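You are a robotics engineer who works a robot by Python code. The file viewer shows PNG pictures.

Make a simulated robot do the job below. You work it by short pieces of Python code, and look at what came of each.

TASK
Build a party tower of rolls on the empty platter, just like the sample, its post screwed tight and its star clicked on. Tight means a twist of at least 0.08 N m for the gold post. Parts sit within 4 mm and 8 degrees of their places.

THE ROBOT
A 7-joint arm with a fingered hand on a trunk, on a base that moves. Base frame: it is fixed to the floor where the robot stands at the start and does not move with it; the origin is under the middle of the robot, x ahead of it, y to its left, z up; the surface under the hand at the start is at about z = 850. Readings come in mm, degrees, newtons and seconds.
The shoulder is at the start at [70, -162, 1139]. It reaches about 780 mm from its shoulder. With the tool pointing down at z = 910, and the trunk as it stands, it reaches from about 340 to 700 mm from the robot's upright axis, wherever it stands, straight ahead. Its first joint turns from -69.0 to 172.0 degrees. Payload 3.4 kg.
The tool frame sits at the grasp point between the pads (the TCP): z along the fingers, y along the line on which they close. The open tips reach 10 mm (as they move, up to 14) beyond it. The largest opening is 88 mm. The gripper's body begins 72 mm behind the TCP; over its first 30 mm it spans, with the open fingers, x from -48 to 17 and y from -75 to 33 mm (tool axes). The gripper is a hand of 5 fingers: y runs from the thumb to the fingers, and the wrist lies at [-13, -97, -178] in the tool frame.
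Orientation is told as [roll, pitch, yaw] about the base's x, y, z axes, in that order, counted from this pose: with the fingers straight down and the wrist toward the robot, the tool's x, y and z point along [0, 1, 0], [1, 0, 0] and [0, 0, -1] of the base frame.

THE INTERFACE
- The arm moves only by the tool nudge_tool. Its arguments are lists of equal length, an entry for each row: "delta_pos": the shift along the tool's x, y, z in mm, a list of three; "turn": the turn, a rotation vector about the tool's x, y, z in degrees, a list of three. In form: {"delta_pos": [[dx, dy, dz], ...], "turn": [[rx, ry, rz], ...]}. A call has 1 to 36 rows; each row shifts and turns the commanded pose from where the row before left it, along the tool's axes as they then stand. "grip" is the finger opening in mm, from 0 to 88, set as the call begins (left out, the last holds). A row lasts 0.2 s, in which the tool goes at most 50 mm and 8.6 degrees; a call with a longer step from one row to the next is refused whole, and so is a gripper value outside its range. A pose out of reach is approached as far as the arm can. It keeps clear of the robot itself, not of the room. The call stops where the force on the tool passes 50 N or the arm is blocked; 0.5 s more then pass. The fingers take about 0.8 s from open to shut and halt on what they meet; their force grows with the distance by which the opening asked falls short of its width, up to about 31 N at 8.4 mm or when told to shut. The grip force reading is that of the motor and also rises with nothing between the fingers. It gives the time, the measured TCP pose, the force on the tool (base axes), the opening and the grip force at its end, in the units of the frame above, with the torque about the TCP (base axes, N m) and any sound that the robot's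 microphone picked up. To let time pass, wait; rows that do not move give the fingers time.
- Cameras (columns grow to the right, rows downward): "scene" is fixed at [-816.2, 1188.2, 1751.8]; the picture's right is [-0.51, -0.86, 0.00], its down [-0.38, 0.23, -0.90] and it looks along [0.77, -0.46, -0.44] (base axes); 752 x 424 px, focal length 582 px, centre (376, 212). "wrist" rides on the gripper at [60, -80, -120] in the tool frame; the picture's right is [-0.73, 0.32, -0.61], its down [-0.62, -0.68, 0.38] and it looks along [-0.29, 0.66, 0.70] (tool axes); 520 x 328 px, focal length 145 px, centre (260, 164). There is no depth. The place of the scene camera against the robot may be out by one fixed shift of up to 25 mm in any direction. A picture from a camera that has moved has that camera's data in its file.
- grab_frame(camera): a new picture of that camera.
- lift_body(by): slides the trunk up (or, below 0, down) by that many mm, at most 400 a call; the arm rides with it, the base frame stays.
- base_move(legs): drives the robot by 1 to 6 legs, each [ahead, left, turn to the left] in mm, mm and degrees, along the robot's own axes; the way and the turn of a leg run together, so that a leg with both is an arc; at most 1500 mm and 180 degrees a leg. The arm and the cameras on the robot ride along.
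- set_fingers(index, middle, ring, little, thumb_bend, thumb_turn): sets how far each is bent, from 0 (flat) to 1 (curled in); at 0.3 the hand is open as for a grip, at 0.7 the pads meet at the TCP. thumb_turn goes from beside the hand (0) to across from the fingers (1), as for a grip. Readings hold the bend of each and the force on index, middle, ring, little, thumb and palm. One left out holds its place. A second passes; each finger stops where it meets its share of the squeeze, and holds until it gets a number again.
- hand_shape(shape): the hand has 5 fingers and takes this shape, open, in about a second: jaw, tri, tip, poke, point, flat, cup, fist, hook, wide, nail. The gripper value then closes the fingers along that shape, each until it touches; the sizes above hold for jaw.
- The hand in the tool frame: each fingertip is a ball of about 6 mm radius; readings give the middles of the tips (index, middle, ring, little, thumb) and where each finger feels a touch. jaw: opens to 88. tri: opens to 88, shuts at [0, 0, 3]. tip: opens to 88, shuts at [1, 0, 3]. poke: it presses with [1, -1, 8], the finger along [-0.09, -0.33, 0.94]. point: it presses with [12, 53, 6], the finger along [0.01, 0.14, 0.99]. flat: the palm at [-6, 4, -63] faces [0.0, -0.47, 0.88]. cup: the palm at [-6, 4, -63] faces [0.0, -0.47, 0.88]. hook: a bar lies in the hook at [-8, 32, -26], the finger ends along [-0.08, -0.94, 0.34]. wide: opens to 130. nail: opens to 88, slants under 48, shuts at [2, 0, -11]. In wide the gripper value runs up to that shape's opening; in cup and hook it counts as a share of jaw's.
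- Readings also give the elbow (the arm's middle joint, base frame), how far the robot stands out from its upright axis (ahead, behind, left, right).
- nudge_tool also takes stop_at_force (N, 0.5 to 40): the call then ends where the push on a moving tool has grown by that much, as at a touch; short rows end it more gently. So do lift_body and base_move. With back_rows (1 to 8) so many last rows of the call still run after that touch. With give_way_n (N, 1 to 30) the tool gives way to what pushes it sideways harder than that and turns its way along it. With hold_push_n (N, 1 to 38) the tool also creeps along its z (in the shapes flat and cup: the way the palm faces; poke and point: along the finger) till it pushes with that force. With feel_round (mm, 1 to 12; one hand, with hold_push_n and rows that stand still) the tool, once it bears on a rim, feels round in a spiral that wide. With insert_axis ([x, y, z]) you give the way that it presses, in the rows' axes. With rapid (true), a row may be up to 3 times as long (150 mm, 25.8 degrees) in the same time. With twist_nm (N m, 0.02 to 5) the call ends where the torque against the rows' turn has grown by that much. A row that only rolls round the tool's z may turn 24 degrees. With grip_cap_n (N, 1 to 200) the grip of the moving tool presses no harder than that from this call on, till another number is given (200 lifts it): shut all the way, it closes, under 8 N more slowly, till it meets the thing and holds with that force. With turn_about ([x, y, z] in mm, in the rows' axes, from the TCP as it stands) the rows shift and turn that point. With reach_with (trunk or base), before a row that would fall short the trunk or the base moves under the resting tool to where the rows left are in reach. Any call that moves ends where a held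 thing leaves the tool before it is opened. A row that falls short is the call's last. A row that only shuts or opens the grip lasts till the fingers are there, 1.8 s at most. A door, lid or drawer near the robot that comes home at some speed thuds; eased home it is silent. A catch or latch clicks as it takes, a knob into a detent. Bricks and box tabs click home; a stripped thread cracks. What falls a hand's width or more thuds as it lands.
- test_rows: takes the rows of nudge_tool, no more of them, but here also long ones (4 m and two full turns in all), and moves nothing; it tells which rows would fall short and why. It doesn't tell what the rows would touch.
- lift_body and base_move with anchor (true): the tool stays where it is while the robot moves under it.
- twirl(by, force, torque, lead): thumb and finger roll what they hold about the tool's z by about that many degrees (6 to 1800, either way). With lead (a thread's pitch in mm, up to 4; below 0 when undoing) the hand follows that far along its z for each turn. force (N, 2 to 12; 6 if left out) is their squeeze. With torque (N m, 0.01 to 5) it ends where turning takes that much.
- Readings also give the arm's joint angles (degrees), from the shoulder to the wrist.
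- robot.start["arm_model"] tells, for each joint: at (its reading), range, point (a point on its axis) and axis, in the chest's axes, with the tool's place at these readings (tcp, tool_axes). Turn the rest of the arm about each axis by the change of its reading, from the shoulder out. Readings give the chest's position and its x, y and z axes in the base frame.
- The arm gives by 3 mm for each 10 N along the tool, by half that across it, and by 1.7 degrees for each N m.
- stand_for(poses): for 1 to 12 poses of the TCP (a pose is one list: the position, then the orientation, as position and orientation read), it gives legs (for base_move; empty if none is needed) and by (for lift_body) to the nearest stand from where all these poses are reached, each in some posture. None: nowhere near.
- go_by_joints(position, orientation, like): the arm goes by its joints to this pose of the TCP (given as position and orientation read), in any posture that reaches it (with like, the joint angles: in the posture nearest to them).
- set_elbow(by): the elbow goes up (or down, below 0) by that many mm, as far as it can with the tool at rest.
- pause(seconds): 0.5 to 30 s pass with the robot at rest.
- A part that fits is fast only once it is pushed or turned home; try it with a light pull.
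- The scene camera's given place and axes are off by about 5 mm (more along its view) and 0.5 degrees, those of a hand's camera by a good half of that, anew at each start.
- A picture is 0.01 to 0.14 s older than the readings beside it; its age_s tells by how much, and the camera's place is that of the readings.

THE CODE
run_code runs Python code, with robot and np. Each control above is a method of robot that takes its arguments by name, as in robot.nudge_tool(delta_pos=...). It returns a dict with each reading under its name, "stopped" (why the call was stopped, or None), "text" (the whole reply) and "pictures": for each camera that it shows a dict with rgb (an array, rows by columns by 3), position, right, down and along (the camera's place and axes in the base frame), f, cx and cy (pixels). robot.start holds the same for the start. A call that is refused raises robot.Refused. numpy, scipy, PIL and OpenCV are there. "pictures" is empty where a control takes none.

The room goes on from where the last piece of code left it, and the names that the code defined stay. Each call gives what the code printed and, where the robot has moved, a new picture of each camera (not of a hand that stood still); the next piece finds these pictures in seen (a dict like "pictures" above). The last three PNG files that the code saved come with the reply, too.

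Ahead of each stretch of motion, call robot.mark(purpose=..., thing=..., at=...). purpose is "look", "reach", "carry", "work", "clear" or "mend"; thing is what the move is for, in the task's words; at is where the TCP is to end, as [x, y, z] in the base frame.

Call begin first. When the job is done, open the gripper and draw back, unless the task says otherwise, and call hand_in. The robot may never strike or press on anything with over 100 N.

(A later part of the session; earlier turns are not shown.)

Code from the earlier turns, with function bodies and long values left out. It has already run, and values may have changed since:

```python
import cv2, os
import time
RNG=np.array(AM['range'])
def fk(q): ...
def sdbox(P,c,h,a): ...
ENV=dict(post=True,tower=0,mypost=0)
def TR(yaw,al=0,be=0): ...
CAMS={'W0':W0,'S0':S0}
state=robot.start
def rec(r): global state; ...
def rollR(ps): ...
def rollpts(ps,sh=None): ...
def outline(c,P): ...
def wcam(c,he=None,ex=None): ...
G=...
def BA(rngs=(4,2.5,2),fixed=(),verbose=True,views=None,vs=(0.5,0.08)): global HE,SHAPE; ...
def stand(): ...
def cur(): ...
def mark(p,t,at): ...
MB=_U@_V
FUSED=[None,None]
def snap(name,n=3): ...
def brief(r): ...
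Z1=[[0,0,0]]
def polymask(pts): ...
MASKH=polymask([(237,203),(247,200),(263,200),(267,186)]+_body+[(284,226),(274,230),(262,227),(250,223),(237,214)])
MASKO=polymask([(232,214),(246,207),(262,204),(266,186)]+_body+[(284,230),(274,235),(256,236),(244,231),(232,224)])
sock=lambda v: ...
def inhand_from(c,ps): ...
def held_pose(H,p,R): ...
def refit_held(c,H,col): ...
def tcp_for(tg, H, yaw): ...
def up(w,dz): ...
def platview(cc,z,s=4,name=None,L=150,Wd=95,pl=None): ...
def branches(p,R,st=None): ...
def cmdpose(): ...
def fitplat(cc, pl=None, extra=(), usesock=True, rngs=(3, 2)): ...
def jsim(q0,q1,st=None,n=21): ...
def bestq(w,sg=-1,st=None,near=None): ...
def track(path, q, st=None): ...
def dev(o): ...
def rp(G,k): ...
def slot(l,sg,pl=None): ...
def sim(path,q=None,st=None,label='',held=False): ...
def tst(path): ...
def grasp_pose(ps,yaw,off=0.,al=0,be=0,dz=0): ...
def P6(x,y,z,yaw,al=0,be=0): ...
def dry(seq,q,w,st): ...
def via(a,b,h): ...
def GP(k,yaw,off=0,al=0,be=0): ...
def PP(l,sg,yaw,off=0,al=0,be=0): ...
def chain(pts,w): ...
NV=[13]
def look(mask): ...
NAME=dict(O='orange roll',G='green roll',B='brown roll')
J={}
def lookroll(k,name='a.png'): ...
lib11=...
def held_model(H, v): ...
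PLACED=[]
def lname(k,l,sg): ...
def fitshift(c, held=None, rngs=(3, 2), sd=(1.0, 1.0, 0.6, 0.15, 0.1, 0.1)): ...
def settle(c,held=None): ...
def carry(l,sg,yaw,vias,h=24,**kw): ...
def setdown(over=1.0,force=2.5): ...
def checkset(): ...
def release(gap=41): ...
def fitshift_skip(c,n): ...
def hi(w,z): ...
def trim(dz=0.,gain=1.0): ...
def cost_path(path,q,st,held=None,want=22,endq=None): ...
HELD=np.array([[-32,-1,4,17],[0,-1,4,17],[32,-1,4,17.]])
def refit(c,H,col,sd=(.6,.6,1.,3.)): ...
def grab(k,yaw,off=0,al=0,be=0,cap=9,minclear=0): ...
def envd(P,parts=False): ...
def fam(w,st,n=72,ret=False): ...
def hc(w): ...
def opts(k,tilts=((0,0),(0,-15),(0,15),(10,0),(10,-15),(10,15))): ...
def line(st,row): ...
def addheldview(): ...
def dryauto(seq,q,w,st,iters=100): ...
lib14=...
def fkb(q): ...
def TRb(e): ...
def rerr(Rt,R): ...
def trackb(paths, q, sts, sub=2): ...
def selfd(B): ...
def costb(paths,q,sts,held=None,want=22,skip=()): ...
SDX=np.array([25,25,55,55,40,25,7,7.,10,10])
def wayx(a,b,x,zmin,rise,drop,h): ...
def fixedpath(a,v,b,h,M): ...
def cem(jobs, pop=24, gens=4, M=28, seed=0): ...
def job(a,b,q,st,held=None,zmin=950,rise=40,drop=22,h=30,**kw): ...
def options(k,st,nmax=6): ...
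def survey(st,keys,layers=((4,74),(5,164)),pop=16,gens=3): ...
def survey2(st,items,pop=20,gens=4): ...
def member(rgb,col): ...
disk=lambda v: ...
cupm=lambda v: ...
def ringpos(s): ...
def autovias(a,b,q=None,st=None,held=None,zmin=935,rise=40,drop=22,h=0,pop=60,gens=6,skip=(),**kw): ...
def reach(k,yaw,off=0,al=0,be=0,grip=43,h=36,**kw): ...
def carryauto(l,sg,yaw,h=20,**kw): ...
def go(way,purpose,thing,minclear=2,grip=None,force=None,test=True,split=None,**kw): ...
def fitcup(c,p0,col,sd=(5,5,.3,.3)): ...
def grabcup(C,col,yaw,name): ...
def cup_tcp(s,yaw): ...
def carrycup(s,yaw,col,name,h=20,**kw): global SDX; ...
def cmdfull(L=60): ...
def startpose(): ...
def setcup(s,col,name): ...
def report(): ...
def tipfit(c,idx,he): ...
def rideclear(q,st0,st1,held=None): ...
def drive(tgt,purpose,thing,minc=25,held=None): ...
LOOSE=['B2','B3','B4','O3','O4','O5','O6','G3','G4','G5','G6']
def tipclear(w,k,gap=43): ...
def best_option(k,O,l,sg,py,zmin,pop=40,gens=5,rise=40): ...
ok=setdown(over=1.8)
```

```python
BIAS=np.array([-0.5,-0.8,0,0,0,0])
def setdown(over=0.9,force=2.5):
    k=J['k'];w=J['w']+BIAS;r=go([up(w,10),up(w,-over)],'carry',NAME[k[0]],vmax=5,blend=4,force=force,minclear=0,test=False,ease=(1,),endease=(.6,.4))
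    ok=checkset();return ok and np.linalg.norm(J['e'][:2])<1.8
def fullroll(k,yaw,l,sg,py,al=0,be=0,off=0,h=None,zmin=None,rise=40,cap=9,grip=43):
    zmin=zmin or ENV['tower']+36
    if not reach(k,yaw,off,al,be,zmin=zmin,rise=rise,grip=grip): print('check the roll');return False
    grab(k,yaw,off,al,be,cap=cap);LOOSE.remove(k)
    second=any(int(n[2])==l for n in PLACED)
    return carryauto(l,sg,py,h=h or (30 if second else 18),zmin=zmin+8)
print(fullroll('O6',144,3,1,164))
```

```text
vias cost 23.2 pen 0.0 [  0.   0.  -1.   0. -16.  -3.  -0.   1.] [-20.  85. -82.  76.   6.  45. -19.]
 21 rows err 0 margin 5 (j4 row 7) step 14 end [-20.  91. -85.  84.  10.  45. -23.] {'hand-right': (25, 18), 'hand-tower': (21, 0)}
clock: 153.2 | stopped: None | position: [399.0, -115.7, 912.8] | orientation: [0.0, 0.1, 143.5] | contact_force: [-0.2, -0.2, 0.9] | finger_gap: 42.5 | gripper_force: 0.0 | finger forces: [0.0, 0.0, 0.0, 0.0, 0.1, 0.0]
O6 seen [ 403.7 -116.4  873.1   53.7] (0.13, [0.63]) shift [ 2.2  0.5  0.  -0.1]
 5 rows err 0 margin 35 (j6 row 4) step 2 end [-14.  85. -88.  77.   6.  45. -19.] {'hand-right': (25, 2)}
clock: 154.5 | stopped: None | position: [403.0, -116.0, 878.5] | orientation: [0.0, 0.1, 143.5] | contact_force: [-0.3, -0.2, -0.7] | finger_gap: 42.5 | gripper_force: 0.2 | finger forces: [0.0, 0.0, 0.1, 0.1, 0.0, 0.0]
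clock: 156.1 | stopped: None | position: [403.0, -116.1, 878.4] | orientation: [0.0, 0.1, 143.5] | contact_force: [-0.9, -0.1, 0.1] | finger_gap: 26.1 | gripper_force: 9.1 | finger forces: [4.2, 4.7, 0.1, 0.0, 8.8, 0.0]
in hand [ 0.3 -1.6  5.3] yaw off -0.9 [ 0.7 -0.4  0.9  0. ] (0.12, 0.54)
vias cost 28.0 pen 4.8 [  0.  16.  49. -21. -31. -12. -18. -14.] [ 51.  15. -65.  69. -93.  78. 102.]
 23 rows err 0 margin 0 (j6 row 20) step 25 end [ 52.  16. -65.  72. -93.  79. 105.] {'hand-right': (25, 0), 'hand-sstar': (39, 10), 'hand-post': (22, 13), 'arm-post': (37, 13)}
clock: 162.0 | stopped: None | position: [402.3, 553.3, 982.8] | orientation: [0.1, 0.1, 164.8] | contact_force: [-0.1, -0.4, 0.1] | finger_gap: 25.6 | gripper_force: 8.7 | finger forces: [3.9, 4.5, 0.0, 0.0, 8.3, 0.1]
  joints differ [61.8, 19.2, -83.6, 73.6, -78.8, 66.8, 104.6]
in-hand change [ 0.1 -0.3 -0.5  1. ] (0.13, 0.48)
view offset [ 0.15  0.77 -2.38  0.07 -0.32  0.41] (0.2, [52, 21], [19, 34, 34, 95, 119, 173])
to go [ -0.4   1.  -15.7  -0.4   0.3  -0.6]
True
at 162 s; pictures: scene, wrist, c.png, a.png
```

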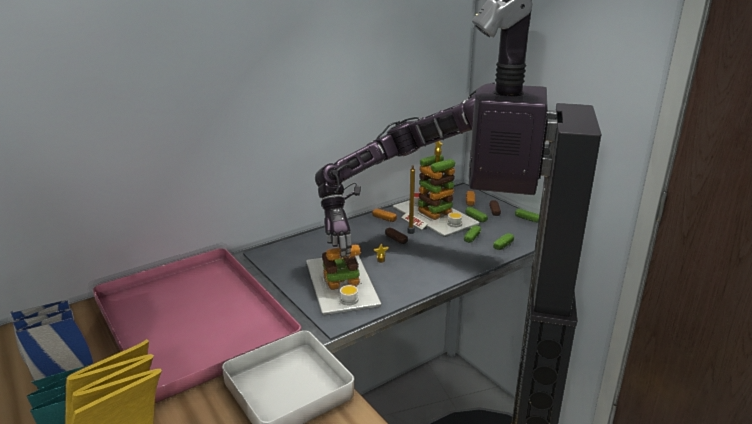

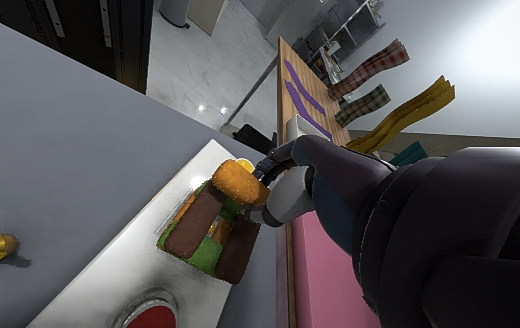

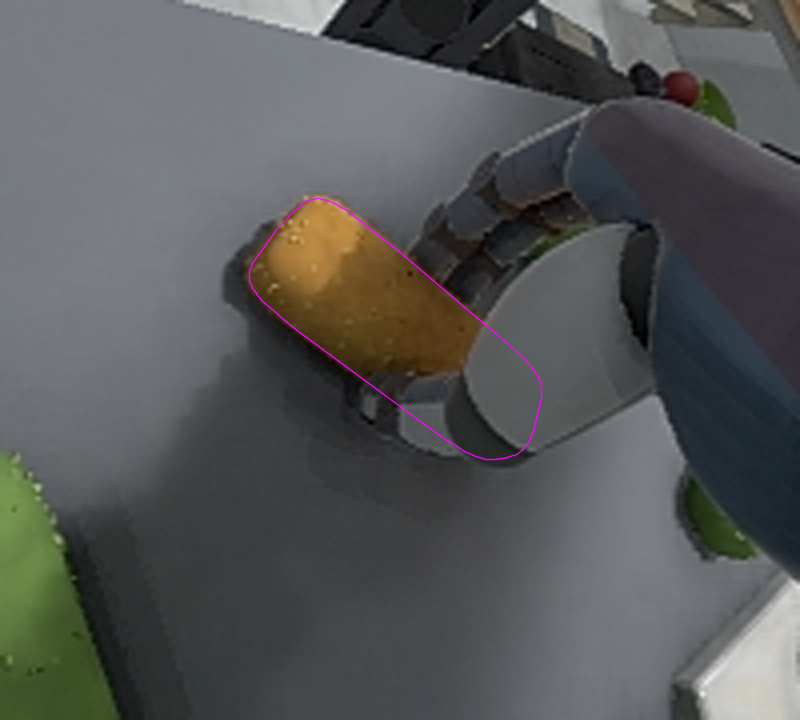

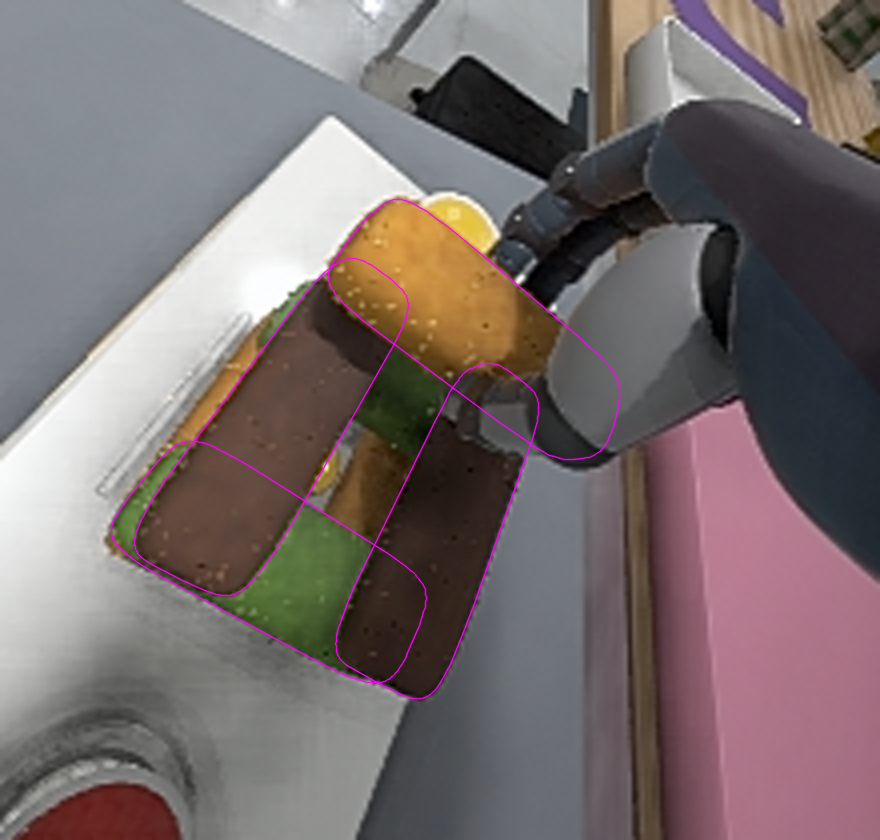

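```python
BA((2,2),verbose=False);report();c=CAMS['W%d'%NV[0]];print(G['x'+c['name']].round(2),MB@G['he'][:3],G['he'][3:],G['T'].round(1),G['pl'].round(2))
FUSED[1]=c['tcp'];hp=held_pose(J['H2'],*c['tcp']);cc=settle(c,hp);J['w']=tcp_for(slot(J['l'],J['sg']),J['H2'],164);print((J['w']-cur()).round(1),cmdfull()[0],c['tcp'][0])
```

```text
OL0a -1.7 0.1 |1.7| 1.9; OL0b 0.6 0.2 |0.6| 1.2; GL1a -0.4 0.6 |0.8| 0.5; GL1b 1.9 -0.2 |1.9| -1.1; BL2a 1.3 1.8 |2.2| -0.2; BL2b 0.8 1.5 |1.7| 0.4; 
[-0.43  0.34  0.81  0.02 -0.02 -0.02] [ 1.07345233 -0.74230883 -3.16718885] [-0.01386599  0.23651257 -0.21848418] [647.   63.5 872.2   4.9  25.1  28.9  29.2] [431.56 546.13 -16.02]
view offset [-0.11  0.19 -1.24  0.06 -0.01  0.04] (0.14, [52, 20], [19, 34, 35, 96, 121, 170])
[ -0.2   1.7 -16.8  -0.4   0.   -0.2] [402.56602603 554.49639099 982.79725398] [402.11266856 553.11914774 983.29669771]
at 162 s; pictures: scene, wrist
```

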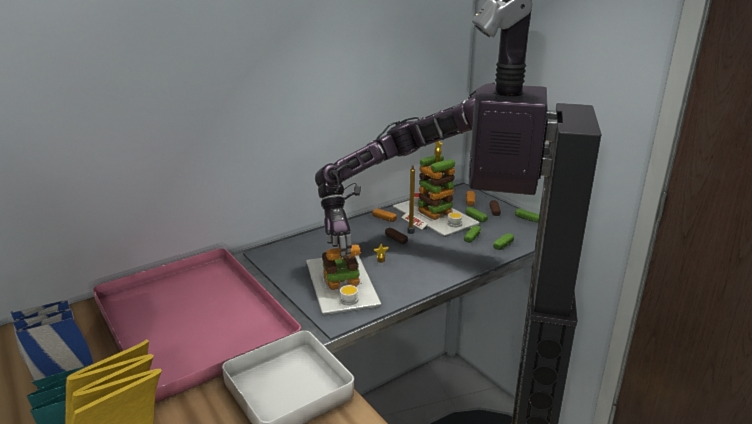

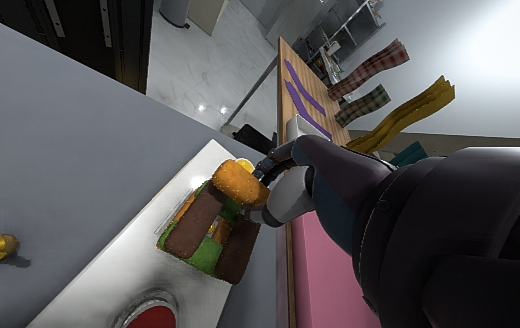

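```python
ok=setdown();print(ok)
if ok:
    release()
    lib14b=lib14.replace("lim=np.minimum(want,8+near*.4);pen=np.zeros(N)","lim0=np.minimum(want,8+near*.4);lim1=np.minimum(40,8+near*.4);pen=np.zeros(N)").replace("x=np.maximum(0,lim-(v-S_[:,3]).min(2))","x=np.maximum(0,(lim1 if k in('post','sample','sstar','mypost','tower') else lim0)-(v-S_[:,3]).min(2))").replace("np.maximum(0,30-x)**2","np.maximum(0,np.minimum(45,25+near*.3)-x)**2")
    exec(lib14b)
    best_option('O3',[(114,14,0,0),(-66,0,0,0),(-66,0,-8,0)],3,-1,164,1010)
    best_option('O5',[(51,0,-24,0),(51,8,-20,0)],3,-1,164,1010)
```

```text
5 rows err 0 margin 14 (j6 row 0) step 1 end [ 60.  18. -84.  70. -79.  66. 102.] {'hand-tower': (32, 4)}
clock: 163.4 | stopped: None | position: [401.9, 553.0, 965.7] | orientation: [0.1, 0.1, 164.8] | contact_force: [-0.5, -0.1, -1.2] | finger_gap: 25.1 | gripper_force: 9.5 | finger forces: [3.2, 4.9, 0.1, 0.0, 8.2, 0.0]
view offset [ 0.09  0.5  -1.33 -0.01 -0.04  0.01] (0.13, [50, 22], [17, 40, 37, 103, 116, 158])
at set-down: error xyz, yaw, pitch [-1.4 -0.6 -1.4  0.1 -1.8] (0.12, 0.46) dz tcp 86.8
True
clock: 164.8 | stopped: None | position: [401.9, 553.1, 965.8] | orientation: [0.1, 0.1, 164.8] | contact_force: [-0.1, -0.2, 0.4] | finger_gap: 41.4 | gripper_force: 0.0 | finger forces: [0.0, 0.1, 0.0, 0.1, 0.0, 0.0]
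released: error [-0.2 -1.3] yaw 0.6 (0.13, [0.46])
O3 (114, 14, 0, 0) 15 {} cost 20 pen 1 [ 48.  49. -78.  33. -60.  59.  76.] | 18 pen 1 [ 65.  20. -89.  72. -88.  67. 108.]
O3 (-66, 0, 0, 0) 32 {} cost 139 pen 108 [  68.   42. -125.   58.   72.  -67.  146.] | 30 pen 1 [  73.   20. -108.   63.  129.  -58.  -95.]
O3 (-66, 0, -8, 0) 16 {} cost 2460 pen 2425 [  67.    3.  127.   46. -150.  -46.   91.] | 176 pen 144 [  88.  -23.  147.   66.  -95.  -72. -166.]
O5 (51, 0, -24, 0) 46 {} cost 39 pen 7 [ 143.  135. -146.   54.  -67.   32.   75.] | 32 pen 1 [  72.   33. -110.   85.  -57.   30.   76.]
O5 (51, 8, -20, 0) 59 {} cost 74 pen 42 [ 145.  133. -147.   56.  -88.   35.   98.] | 37 pen 2 [ 64.  32. -94.  88. -89.  42. 103.]
at 165 s; pictures: scene, wrist, b.png
```

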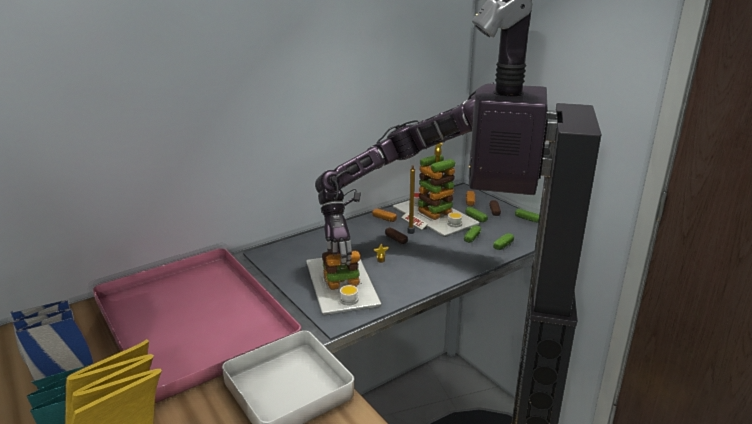

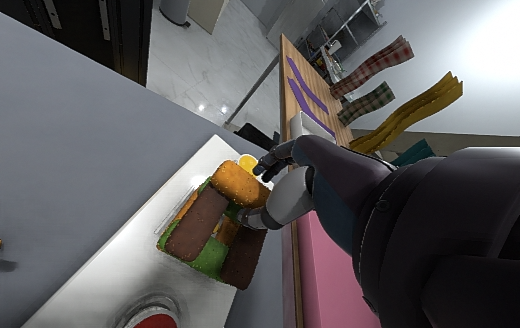

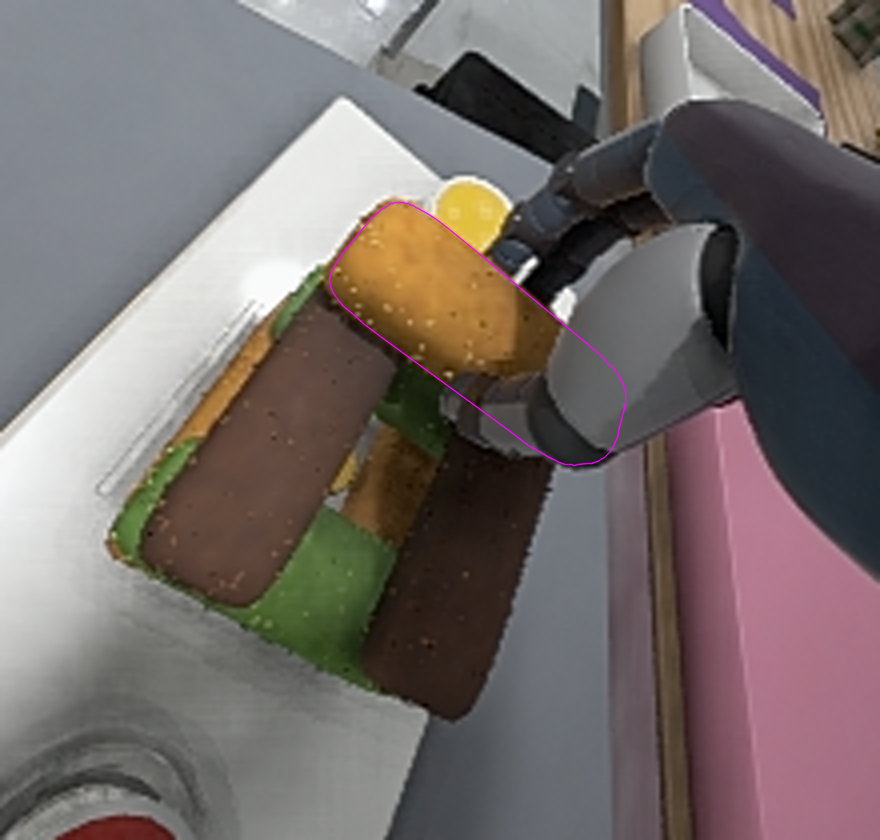

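```python
BIAS=np.array([-0.3,-0.4,0,0,0,0])
t=time.time()
best_option('O3',[(-66,0,0,0),(-66,0,6,0),(-66,4,0,0),(294,0,0,0)],3,-1,164,1010,pop=120,gens=7)
best_option('O5',[(51,0,-24,0),(51,0,-18,0),(231,0,0,0)],3,-1,164,1010,pop=80,gens=6);print(time.time()-t)
```

```text
O3 (-66, 0, 0, 0) 32 {} cost 38 pen 7 [  70.   41. -131.   58.   76.  -64.  147.] | 29 pen 0 [  83.   14. -131.   63.  -24.   50.   72.]
O3 (-66, 0, 6, 0) 45 {} cost 56 pen 23 [  73.   42. -136.   65.   70.  -61.  158.] | 30 pen 1 [  79.   12. -124.   54.  -32.   60.   79.]
O3 (-66, 4, 0, 0) 29 {} cost 196 pen 165 [  69.   44. -127.   60.   75.  -63.  144.] | 29 pen 0 [  76.   19. -111.   66.  126.  -55.  -90.]
O3 (294, 0, 0, 0) 32 {} cost 28 pen 4 [  74.   37. -143.   58.  -96.   59.  -32.] | 23 pen 0 [  79.   17. -121.   63.  -37.   53.   79.]
O5 (51, 0, -24, 0) 46 {} cost 33 pen 2 [ 143.  135. -147.   54.  -67.   32.   75.] | 30 pen 0 [  74.   32. -113.   85.  -54.   28.   74.]
O5 (51, 0, -18, 0) 33 {} cost 33 pen 2 [ 147.  133. -146.   47.  -67.   40.   77.] | 32 pen 0 [  74.   30. -111.   81.  -54.   36.   79.]
O5 (231, 0, 0, 0) 32 {} cost 145 pen 115 [ 33.  62. -94.  23. -76.  69. -45.] | 87 pen 57 [ 56.  20. -71.  63. -83.  76.  93.]
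19.656295776367188
at 165 s; pictures: none, as the robot has not moved
```

```python
def fullroll(k,yaw,l,sg,py,al=0,be=0,off=0,h=None,zmin=None,rise=40,cap=9,grip=43):
    zmin=zmin or ENV['tower']+36
    if not reach(k,yaw,off,al,be,zmin=zmin,rise=rise,grip=grip,pop=150,gens=7): print('check the roll');return False
    grab(k,yaw,off,al,be,cap=cap);LOOSE.remove(k)
    second=any(int(n[2])==l for n in PLACED)
    return carryauto(l,sg,py,h=h or (30 if second else 18),zmin=zmin+8,pop=150,gens=7)
print(fullroll('O3',294,3,-1,164))
```

```text
vias cost 28.4 pen 4.8 [  0.   1.  59.   0. -58.  14.   6.  13.] [  74.   37. -143.   58.  -96.   59.  -32.]
 22 rows err 0 margin 0 (j6 row 8) step 13 end [  82.   41. -145.   67.  -98.   62.  -30.] {'hand-back': (32, 18), 'hand-tower': (26, 0)}
clock: 169.7 | stopped: None | position: [725.3, 222.2, 913.4] | orientation: [0.0, 0.2, -65.6] | contact_force: [0.3, -0.4, -0.5] | finger_gap: 42.8 | gripper_force: 0.0 | finger forces: [0.0, 0.1, 0.0, 0.1, 0.1, 0.1]
  joints differ [77.5, 45.3, -132.2, 68.6, -106.3, 68.5, -30.7]
O3 seen [723.7 223.8 873.1  24.3] (0.11, [0.64]) shift [-1.  -0.4  0.  -0. ]
 4 rows err 0 margin 13 (j6 row 0) step 3 end [  71.   40. -131.   59. -104.   65.  -33.] {'hand-back': (33, 0), 'arm-post': (24, 3)}
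clock: 170.8 | stopped: None | position: [723.9, 222.3, 874.9] | orientation: [0.0, 0.3, -65.8] | contact_force: [-0.8, 0.5, -0.2] | finger_gap: 42.8 | gripper_force: 0.0 | finger forces: [0.0, 0.1, 0.0, 0.0, 0.0, 0.0]
clock: 172.4 | stopped: None | position: [724.1, 222.3, 874.8] | orientation: [0.0, 0.3, -65.8] | contact_force: [0.3, 0.6, -0.4] | finger_gap: 25.8 | gripper_force: 9.2 | finger forces: [4.3, 3.6, 0.0, 0.0, 8.2, 0.0]
in hand [ 0.3 -2.1  2.2] yaw off 0.0 [ 0.  -1.2 -0.   0. ] (0.1, 0.53)
vias cost 26.0 pen 2.9 [  0.   2. -23. -26.  14.  24.  18. -11.] [  78.   18. -119.   63.  -40.   53.   81.]
 23 rows err 0 margin 0 (j6 row 6) step 10 end [  82.   20. -119.   68.  -40.   53.   84.] {'hand-back': (33, 0), 'hand-tower': (33, 22), 'arm-post': (33, 0)}
clock: 177.5 | stopped: None | position: [458.2, 538.6, 992.3] | orientation: [-0.1, 0.0, 163.6] | contact_force: [-0.1, 0.6, -0.4] | finger_gap: 25.7 | gripper_force: 9.3 | finger forces: [4.2, 3.7, 0.0, 0.0, 8.0, 0.0]
in-hand change [-0.6 -1.1 -0.4  1.3] (0.29, 0.34)
view offset [-1.15  0.35 -0.5   0.14 -0.01 -0.11] (0.12, [16, 55, 14], [45, 9, 93, 40, 61, 42])
to go [ -1.   -0.9 -29.6  -0.2   0.2   0.1]
True
at 178 s; pictures: scene, wrist, c.png, a.png
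```

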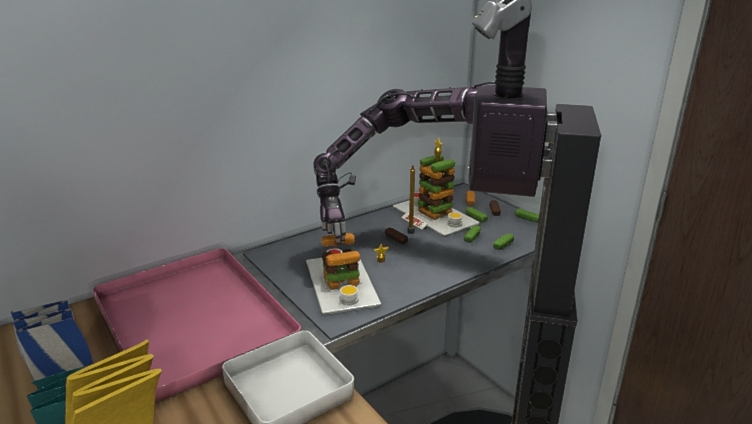

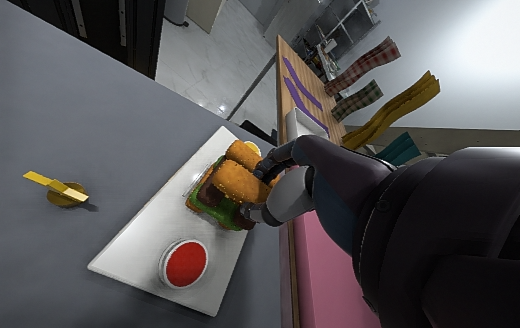

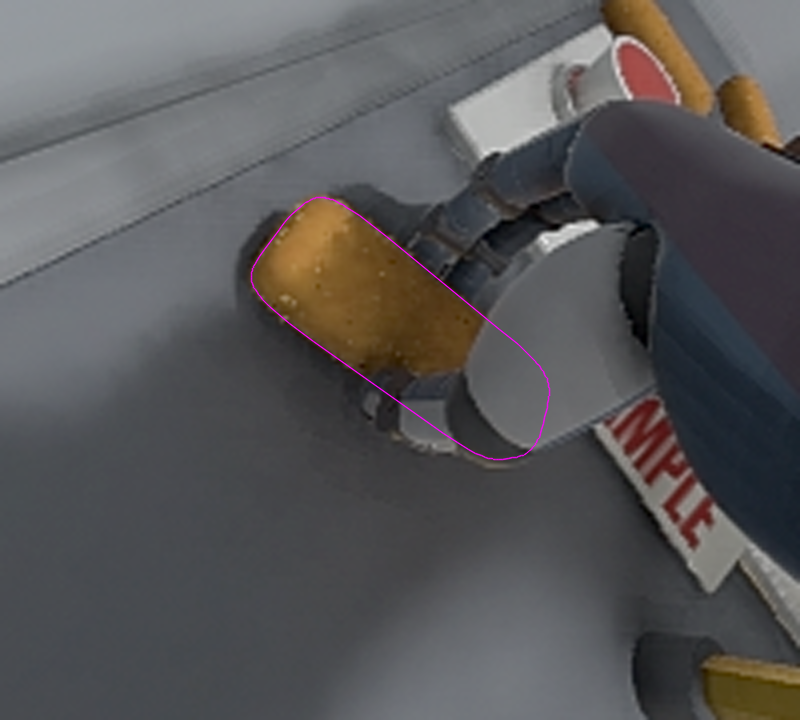

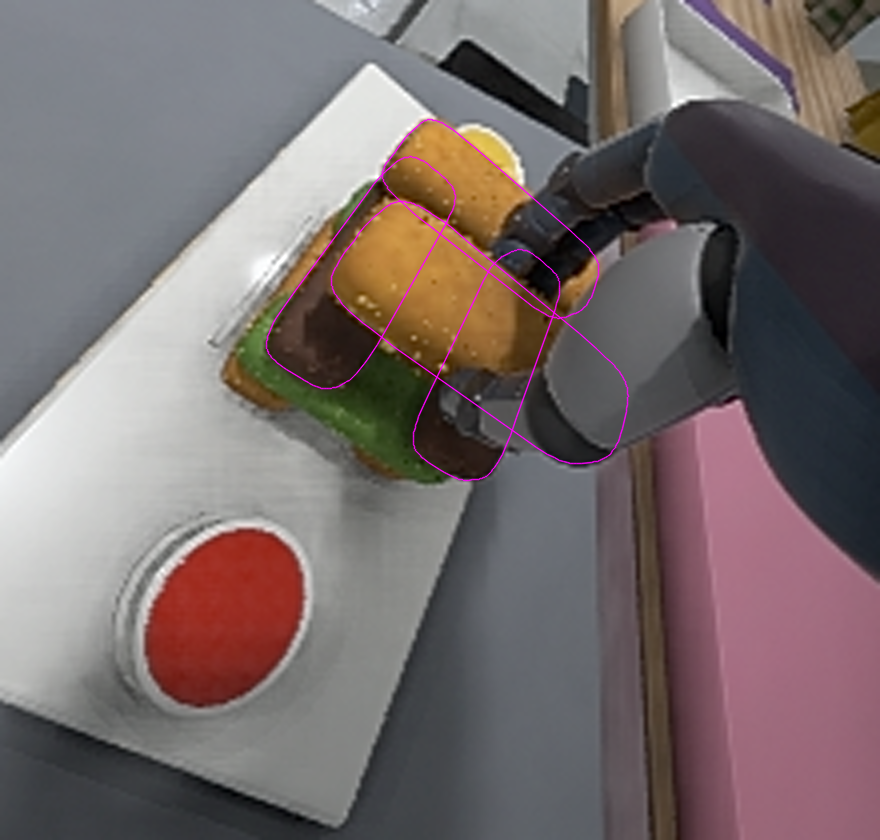

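```python
lib11b=lib11[lib11.index('def carry('):lib11.index('def setdown(')].replace("J['H2']=held_model(J['H'],np.r_[v[:3],0])","v=v*(0.3 if q is None or q[1]<0.44 else 0.7);J['H2']=held_model(J['H'],np.r_[v[:3],0])").replace("q[0]<0.3","q[0]<0.4")
exec(lib11b)
J['H2']=held_model(J['H'],np.r_[J['v'][:3]*.3,0]);J['w']=tcp_for(slot(J['l'],J['sg']),J['H2'],164)
ok=setdown();print(ok)
if ok:
    release()
    best_option('G3',[(209,0,0,0),(209,0,10,0),(29,0,0,0),(29,0,12,0)],4,1,74,1010,pop=60,gens=6)
    best_option('G4',[(197,0,0,0),(17,0,0,0)],4,1,74,1010,pop=60,gens=6)
    best_option('G5',[(92,0,0,0),(92,0,-12,0)],4,1,74,1010,pop=60,gens=6)
```

```text
8 rows err 0 margin 26 (j3 row 0) step 0 end [  79.   18. -120.   64.  -39.   52.   81.] {'hand-tower': (2, 7)}
clock: 179.9 | stopped: stopped in row 8: the force on the tool changed by as much as was asked; the commanded pose now lies on the row's line, as far along as the tool got | position: [458.1, 537.5, 963.9] | orientation: [0.2, 0.4, 163.8] | contact_force: [0.5, -0.1, -0.1] | finger_gap: 25.9 | gripper_force: 8.5 | finger forces: [5.5, 3.3, 0.0, 0.0, 8.5, 0.0]
view offset [-1.08 -0.02 -0.57  0.05 -0.03 -0.16] (0.15, [13, 55, 14], [32, 12, 90, 24, 52, 80])
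at set-down: error xyz, yaw, pitch [-2.2 -5.4  1.4 -0.5 -1.1] (0.22, 0.48) dz tcp 88.7
False
at 180 s; pictures: scene, wrist, b.png
```

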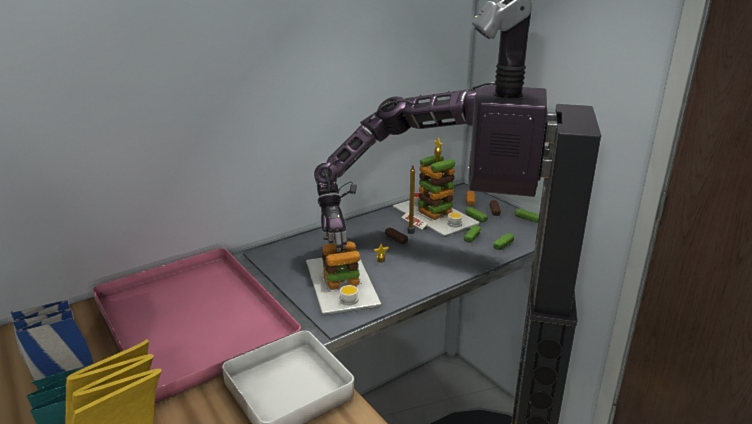

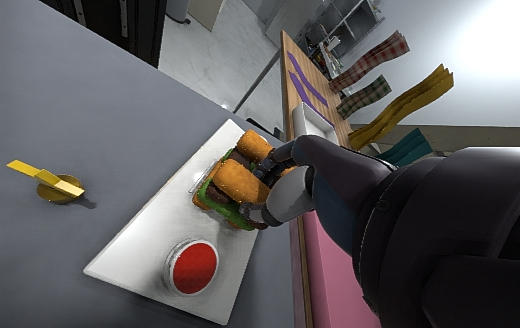

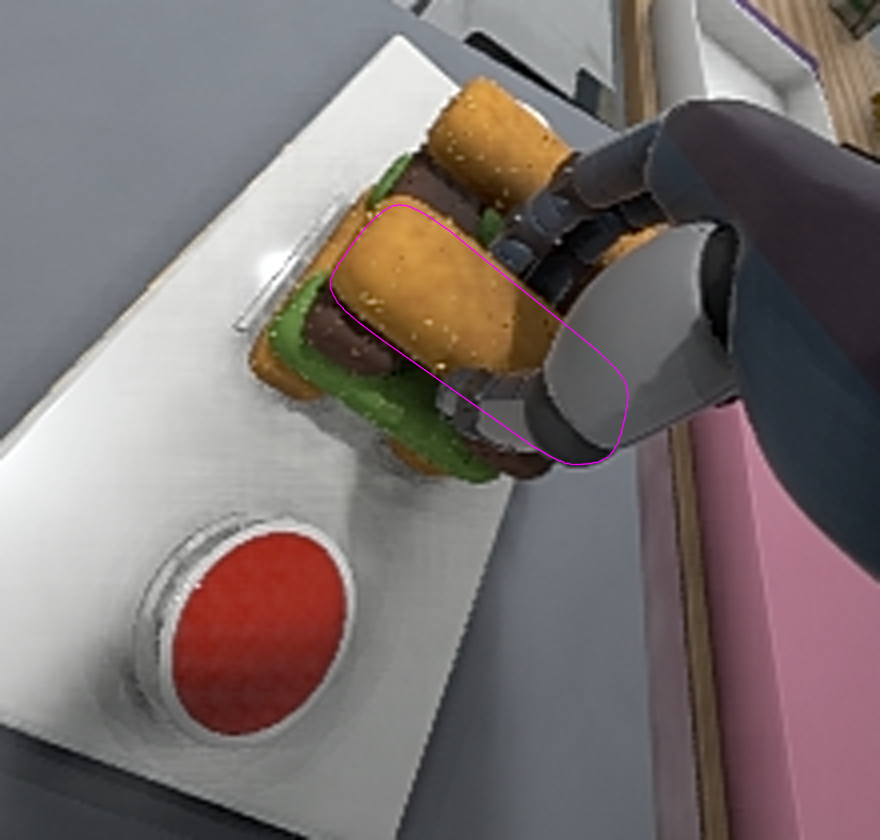

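```python
lib16=r'''
def idmap(c,names):
    m=np.zeros(c['rgb'].shape[:2],np.int32)
    for i,n in sorted(enumerate(names),key=lambda a:(int(a[1][2]),-np.linalg.norm(rp(G,a[1])[:3]-c['position']))):
        o=outline(c,rollpts(rp(G,n)))[0]
        if o is not None and np.abs(o).max()<5000: cv2.fillPoly(m,[(o*8-4).round().astype(np.int32)],i+1,shift=3)
    return m
_refit=refit
def refit(c,H,col,sd=(.6,.6,1.,3.)):
    cc=wcam(c);m=idmap(cc,PLACED);same=np.isin(m,[i+1 for i,n in enumerate(PLACED) if n[0]==col]).astype(np.uint8)
    o=outline(cc,rollpts(held_pose(H,*c['tcp'])))[0];hm=np.zeros_like(same);cv2.fillPoly(hm,[(o*8-4).round().astype(np.int32)],1,shift=3)
    same=cv2.dilate(same&(1-hm),np.ones((5,5),np.uint8))>0
    d=dict(c);d['mask']=c['mask']|same
    return _refit(d,H,col,sd)
def release(gap=41):
    k=J['k'];mark('clear',NAME[k[0]],cur());r=rec(robot.nudge_tool(delta_pos=Z1,turn=Z1,grip=gap));brief(r)
    n=lname(k,J['l'],J['sg']);c=look(MASKO|MASKH);cc=settle(c,J['hp']);ex=FUSED[1]
    hp=np.r_[J['hp'][:2],slot(J['l'],J['sg'])[2],J['hp'][3]];H=((hp[:3]-ex[0])@ex[1],ex[1].T@rollR(hp));v,q=refit(c,H,k[0],sd=(1.,1.,1.,.1));ps=held_pose(held_model(H,v),*ex)
    G['r'+n]=ps[[0,1,3]].copy();PLACED.append(n);ENV['tower']=max(ENV['tower'],G['T'][2]+25.05*(J['l']+1));tg=slot(J['l'],J['sg'])
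    print('released: error',(ps[:2]-tg[:2]).round(1),'yaw %.1f'%((ps[3]-tg[3]+90)%180-90),q)
'''
open('lib16.py','w').write(lib16);exec(lib16)
ok=checkset();print(ok,J['H'][0])
```

```text
view offset [-1.06 -0.02 -0.56  0.06 -0.04 -0.14] (0.15, [14, 55, 14], [53, 14, 92, 25, 48, 80])
at set-down: error xyz, yaw, pitch [-1.  -1.4  1.4 -0.5 -0.9] (0.09, 0.35) dz tcp 88.7
True [ 0.30770868 -2.07061595  2.20845371]
at 180 s; pictures: b.png
```

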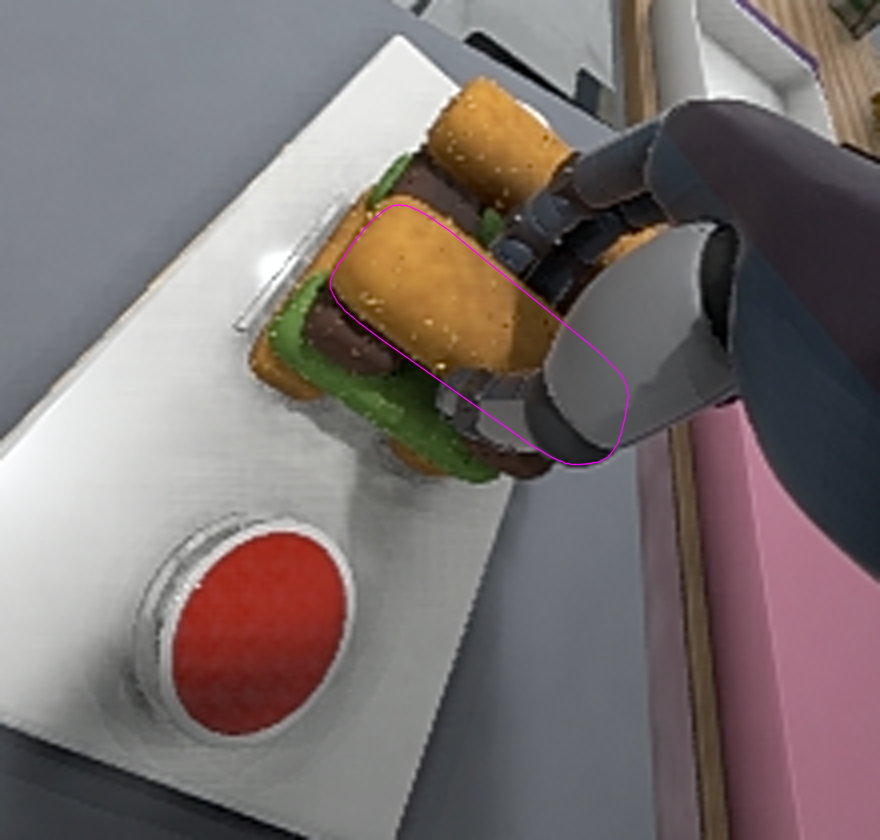

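```python
BIAS=np.zeros(6);release()
best_option('G3',[(209,0,0,0),(209,0,10,0),(29,0,0,0),(29,0,12,0)],4,1,74,1010,pop=60,gens=6)
best_option('G4',[(197,0,0,0),(17,0,0,0)],4,1,74,1010,pop=60,gens=6)
best_option('G5',[(92,0,0,0),(92,0,-12,0)],4,1,74,1010,pop=60,gens=6)
```

```text
clock: 181.3 | stopped: None | position: [457.9, 538.5, 963.8] | orientation: [0.2, 0.4, 163.8] | contact_force: [0.3, 0.6, 0.1] | finger_gap: 41.1 | gripper_force: 0.0 | finger forces: [0.0, 0.2, 0.1, 0.0, 0.1, 0.0]
view offset [-1.03 -0.18 -1.33  0.09 -0.11 -0.16] (0.19, [11, 55, 14], [54, 14, 67, 57, 80])
released: error [-1.1 -0.3] yaw -0.4 (0.12, 0.36)
G3 (209, 0, 0, 0) 18 {'sample platter': 17} cost 20 pen 1 [  68.   73. -141.  103.  -84.   49.   35.] | 27 pen 1 [  97.   10. -141.  101.   25.  -36.  111.]
G3 (209, 0, 10, 0) 32 {'sample platter': 17} cost 21 pen 2 [  59.   72. -129.  105.  -95.   58.   52.] | 35 pen 9 [  98.   12. -146.   99.   11.  -24.  129.]
G3 (29, 0, 0, 0) 100 {'sample platter': 14} cost 54 pen 30 [ -55.    7.   35.  115. -131.   35.  157.] | 251 pen 228 [  19.    1.  -20.   99. -162.   79.  171.]
G3 (29, 0, 12, 0) 95 {'sample platter': 14} cost 41 pen 17 [ -54.   10.   39.  108. -108.   41.  145.] | 140 pen 117 [  17.   -5.  -13.   98. -162.   81.  172.]
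G4 (197, 0, 0, 0) 104 {} cost 22 pen 2 [  59.   79. -147.  112.  -94.   32.   49.] | 27 pen 0 [  76.   25. -110.  101.   32.  -51.   74.]
G4 (17, 0, 0, 0) 185 {} cost 138 pen 110 [-28.  74. -85. 115. -57. -77. 153.] | 93 pen 70 [ 37.  21. -58. 101.  24. -71.  32.]
G5 (92, 0, 0, 0) 37 {'sample platter': -4} cost 25 pen 2 [ 140.  134. -146.   60.  -75.   74.   66.] | 34 pen 4 [  96.   11. -141.  101.   25.  -36.  110.]
G5 (92, 0, -12, 0) 41 {'B3': 23, 'sample platter': -5} cost 24 pen 1 [ 132.  139. -143.   69.  -69.   62.   58.] | 37 pen 10 [  95.    6. -139.  102.   31.  -50.  101.]
at 181 s; pictures: scene, wrist
```

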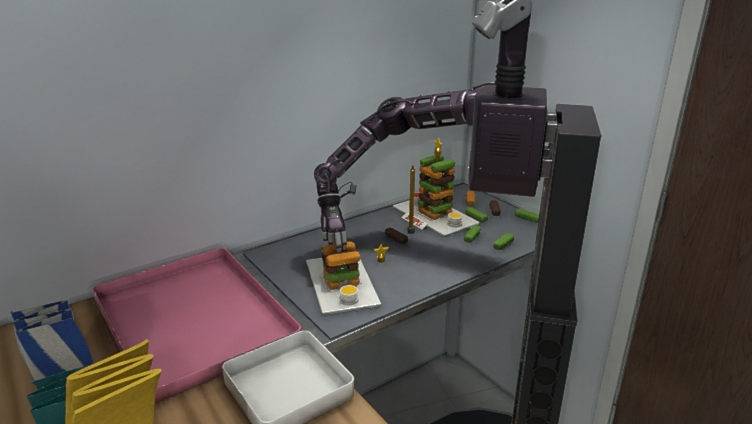

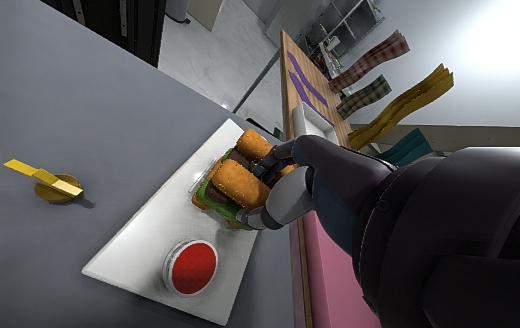

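```python
print(hc(GP('G3',209,0,6,0)),hc(GP('G3',209,0,6,6)))
print(fullroll('G3',209,4,1,74,al=6))
```

```text
35.53534054099566 41.43105180262479
vias cost 19.7 pen 0.6 [  0.  13. -24. -75. -91.  -5.  -1.   1.] [  65.   77. -137.  108.  -95.   46.   42.]
 18 rows err 0 margin 0 (j3 row 11) step 14 end [  75.   85. -140.  115.  -97.   54.   43.] {'hand-sample': (35, 15), 'hand-tower': (21, 0)}
clock: 186.1 | stopped: None | position: [458.2, 47.8, 914.4] | orientation: [0.1, 5.9, -150.8] | contact_force: [0.4, 0.3, 0.1] | finger_gap: 42.1 | gripper_force: 0.1 | finger forces: [0.0, 0.0, 0.1, 0.1, 0.0, 0.1]
  joints differ [70.2, 86.1, -133.6, 115.4, -97.0, 55.8, 42.5]
G3 seen [457.7  50.  873.1 119.7] (0.15, [0.67]) shift [-0.8  0.4  0.   0.2]
 5 rows err 0 margin 11 (j3 row 4) step 2 end [  65.   78. -135.  109.  -95.   47.   43.] {'hand-sample': (35, 0)}
clock: 187.4 | stopped: None | position: [458.1, 50.2, 876.6] | orientation: [-0.1, 5.8, -150.2] | contact_force: [0.3, 0.1, -0.1] | finger_gap: 42.1 | gripper_force: 0.0 | finger forces: [0.0, 0.0, 0.1, 0.0, 0.1, 0.0]
  joints differ [58.8, 79.1, -128.1, 108.5, -96.2, 49.3, 42.2]
clock: 189.0 | stopped: None | position: [458.1, 50.3, 876.6] | orientation: [-0.1, 5.8, -150.2] | contact_force: [-0.7, -0.3, -0.4] | finger_gap: 27.1 | gripper_force: 9.4 | finger forces: [4.4, 4.2, 0.1, 0.1, 8.5, 0.0]
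in hand [ 0.9 -0.5  3.9] yaw off 0.1 [ 0.2 -0.9 -0.2 -0. ] (0.1, 0.54)
vias cost 371.4 pen 345.0 [  0.   0. -71. 236.   7.  57.   6. -10.] [  23.    1.  -22.   93. -161.   81.  172.]
 32 rows err 80 margin 0 (j7 row 24) step 20 end [  22.    0.  -21.   94. -162.   79.  172.] {'hand-sample': (35, 0), 'self': (18, 30)}
Traceback (most recent call last):
  File "code83", line 3, in <module>
    print(fullroll('G3',209,4,1,74,al=6))
          ~~~~~~~~^^^^^^^^^^^^^^^^^^^^^^
  File "code79", line 7, in fullroll
    return carryauto(l,sg,py,h=h or (30 if second else 18),zmin=zmin+8,pop=150,gens=7)
RuntimeError: not run: 79.96768759034128 {} would fall short: row 27, 28, 29, 30, 31 (row 27: joint 6, 7 at its end (1 is at the shoulder); short by 4.0 mm and 8.0 degrees; another posture of the arm reaches the last pose; with reach_with the r
at 189 s; pictures: scene, wrist, a.png, c.png
```

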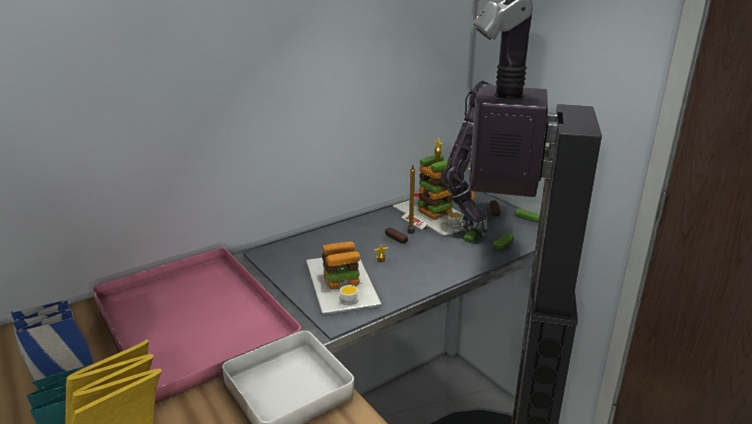

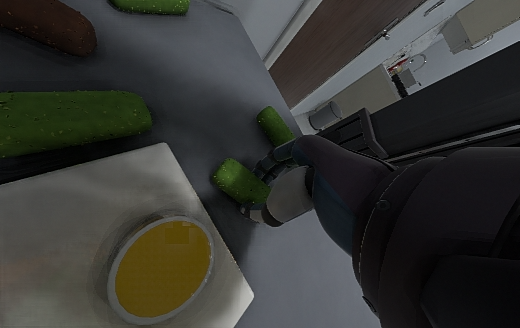

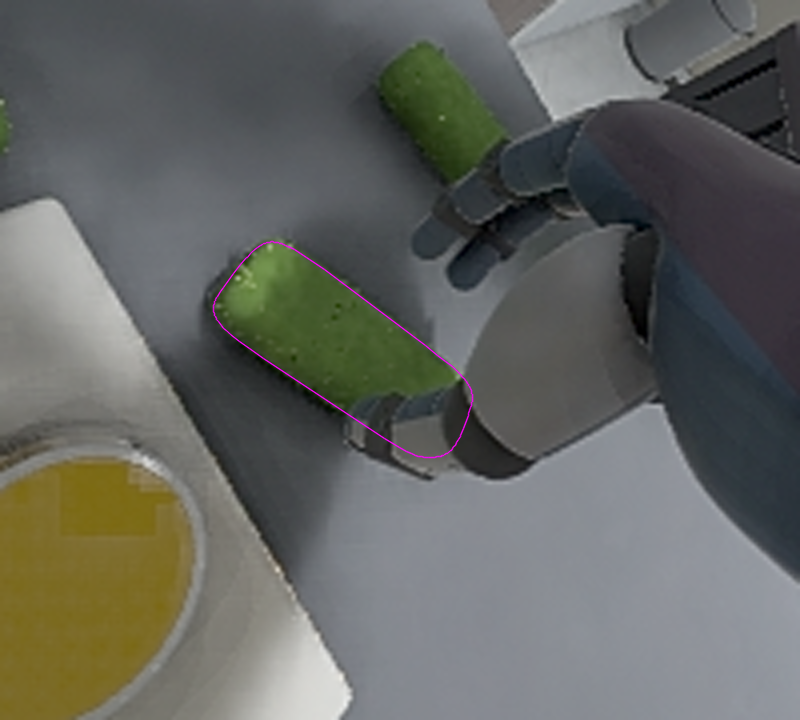

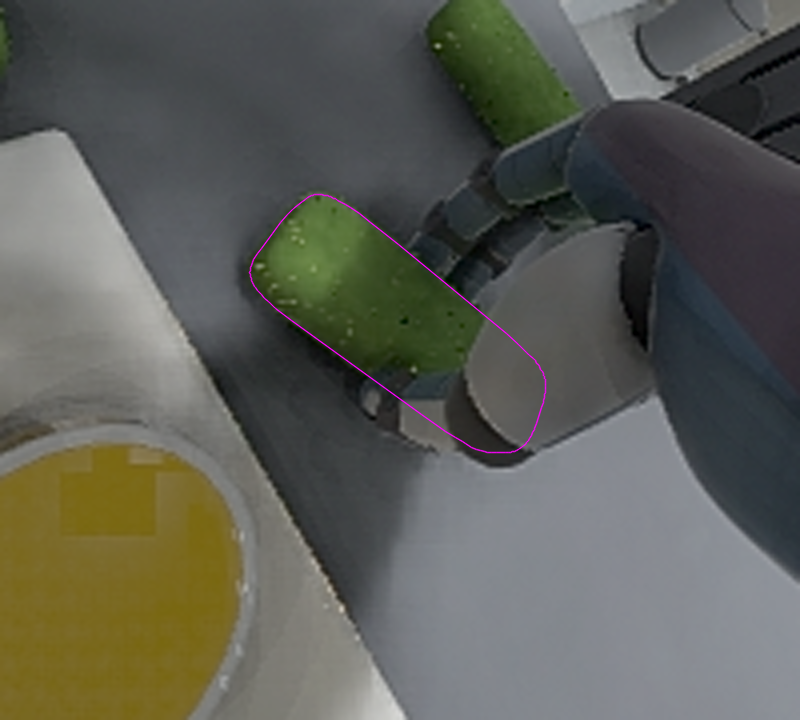

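```python
lib17=r'''
def swivels(q,amts=(-7,7)):
    out=[]
    for a in amts:
        v=np.array(q,float)
        for i in range(3):
            p,R,ps,ax=fk(v);Jm=np.r_[np.cross(ax,p-ps).T/300,ax.T];n=np.linalg.svd(Jm)[2][-1]
            if i==0: n0=n*np.sign(n[2]+1e-9)
            n=n*np.sign(n@n0);v=v+n*a/3/np.abs(n).max()
        out.append(v if (v>RNG[:,0]).all() and (v<RNG[:,1]).all() else np.array(q,float))
    return out
def autovias(a,b,q=None,st=None,held=None,zmin=935,rise=40,drop=22,h=0,chains=10,pop=28,gens=7,skip=(),seed=1,**kw):
    st=st or stand();q=np.array(state['joint angles'] if q is None else q,float);rs=np.random.RandomState(seed);b0=up(b,-h);pop=min(pop,28)
    jobs=[]
    for i in range(chains):
        x0=np.zeros(10) if i<2 else rs.randn(10)*SDX*1.4;x0[:2]=np.abs(x0[:2])*.5;x0[6:8]=np.clip(x0[6:8],-18,18);jobs.append(job(a,b0,q,st,held,zmin,rise,drop,h,skip=skip,x0=x0))
    B=cem(jobs,pop=pop,gens=gens,seed=seed);qs=swivels(q);j=jobs[0]
    paths=np.array([fixedpath(j['a'],wayx(j['a'],b0,x[0],zmin,rise,drop,h),b0,h,28) for x in B for _ in qs])
    c,pen,qe=costb(paths,np.array(qs*len(B)),np.repeat([st],len(paths),0).astype(float),held,skip=skip);rob=np.minimum(pen.reshape(len(B),-1),40).mean(1)
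    sc=np.array([x[1] for x in B])+0.5*rob;i=sc.argmin();x=B[i][0]
    print('vias cost %.1f pen %.1f robust %.1f'%(B[i][1],B[i][2],rob[i]),x[:8].round(0),B[i][3].round(0),np.sort(sc).round(0)[:5])
    if B[i][2]>MAXPEN[0]: raise RuntimeError('no good path')
    return wayx(j['a'],b0,x,zmin,rise,drop,h)
MAXPEN=[12]
'''
open('lib17.py','w').write(lib17);exec(lib17)
print(carryauto(4,1,74,h=18,zmin=ENV['tower']+44,chains=16))
```

```text
vias cost 375.5 pen 348.6 robust 40.0 [ 45.   0.  22. 199. -17.  -6.  -8. -14.] [  23.    2.  -22.   93. -160.   81.  172.] [395. 411. 416. 417. 422.]
Traceback (most recent call last):
  File "code84", line 28, in <module>
    print(carryauto(4,1,74,h=18,zmin=ENV['tower']+44,chains=16))
          ~~~~~~~~~^^^^^^^^^^^^^^^^^^^^^^^^^^^^^^^^^^^^^^^^^^^^
RuntimeError: no good path
at 189 s; pictures: none, as the robot has not moved
```

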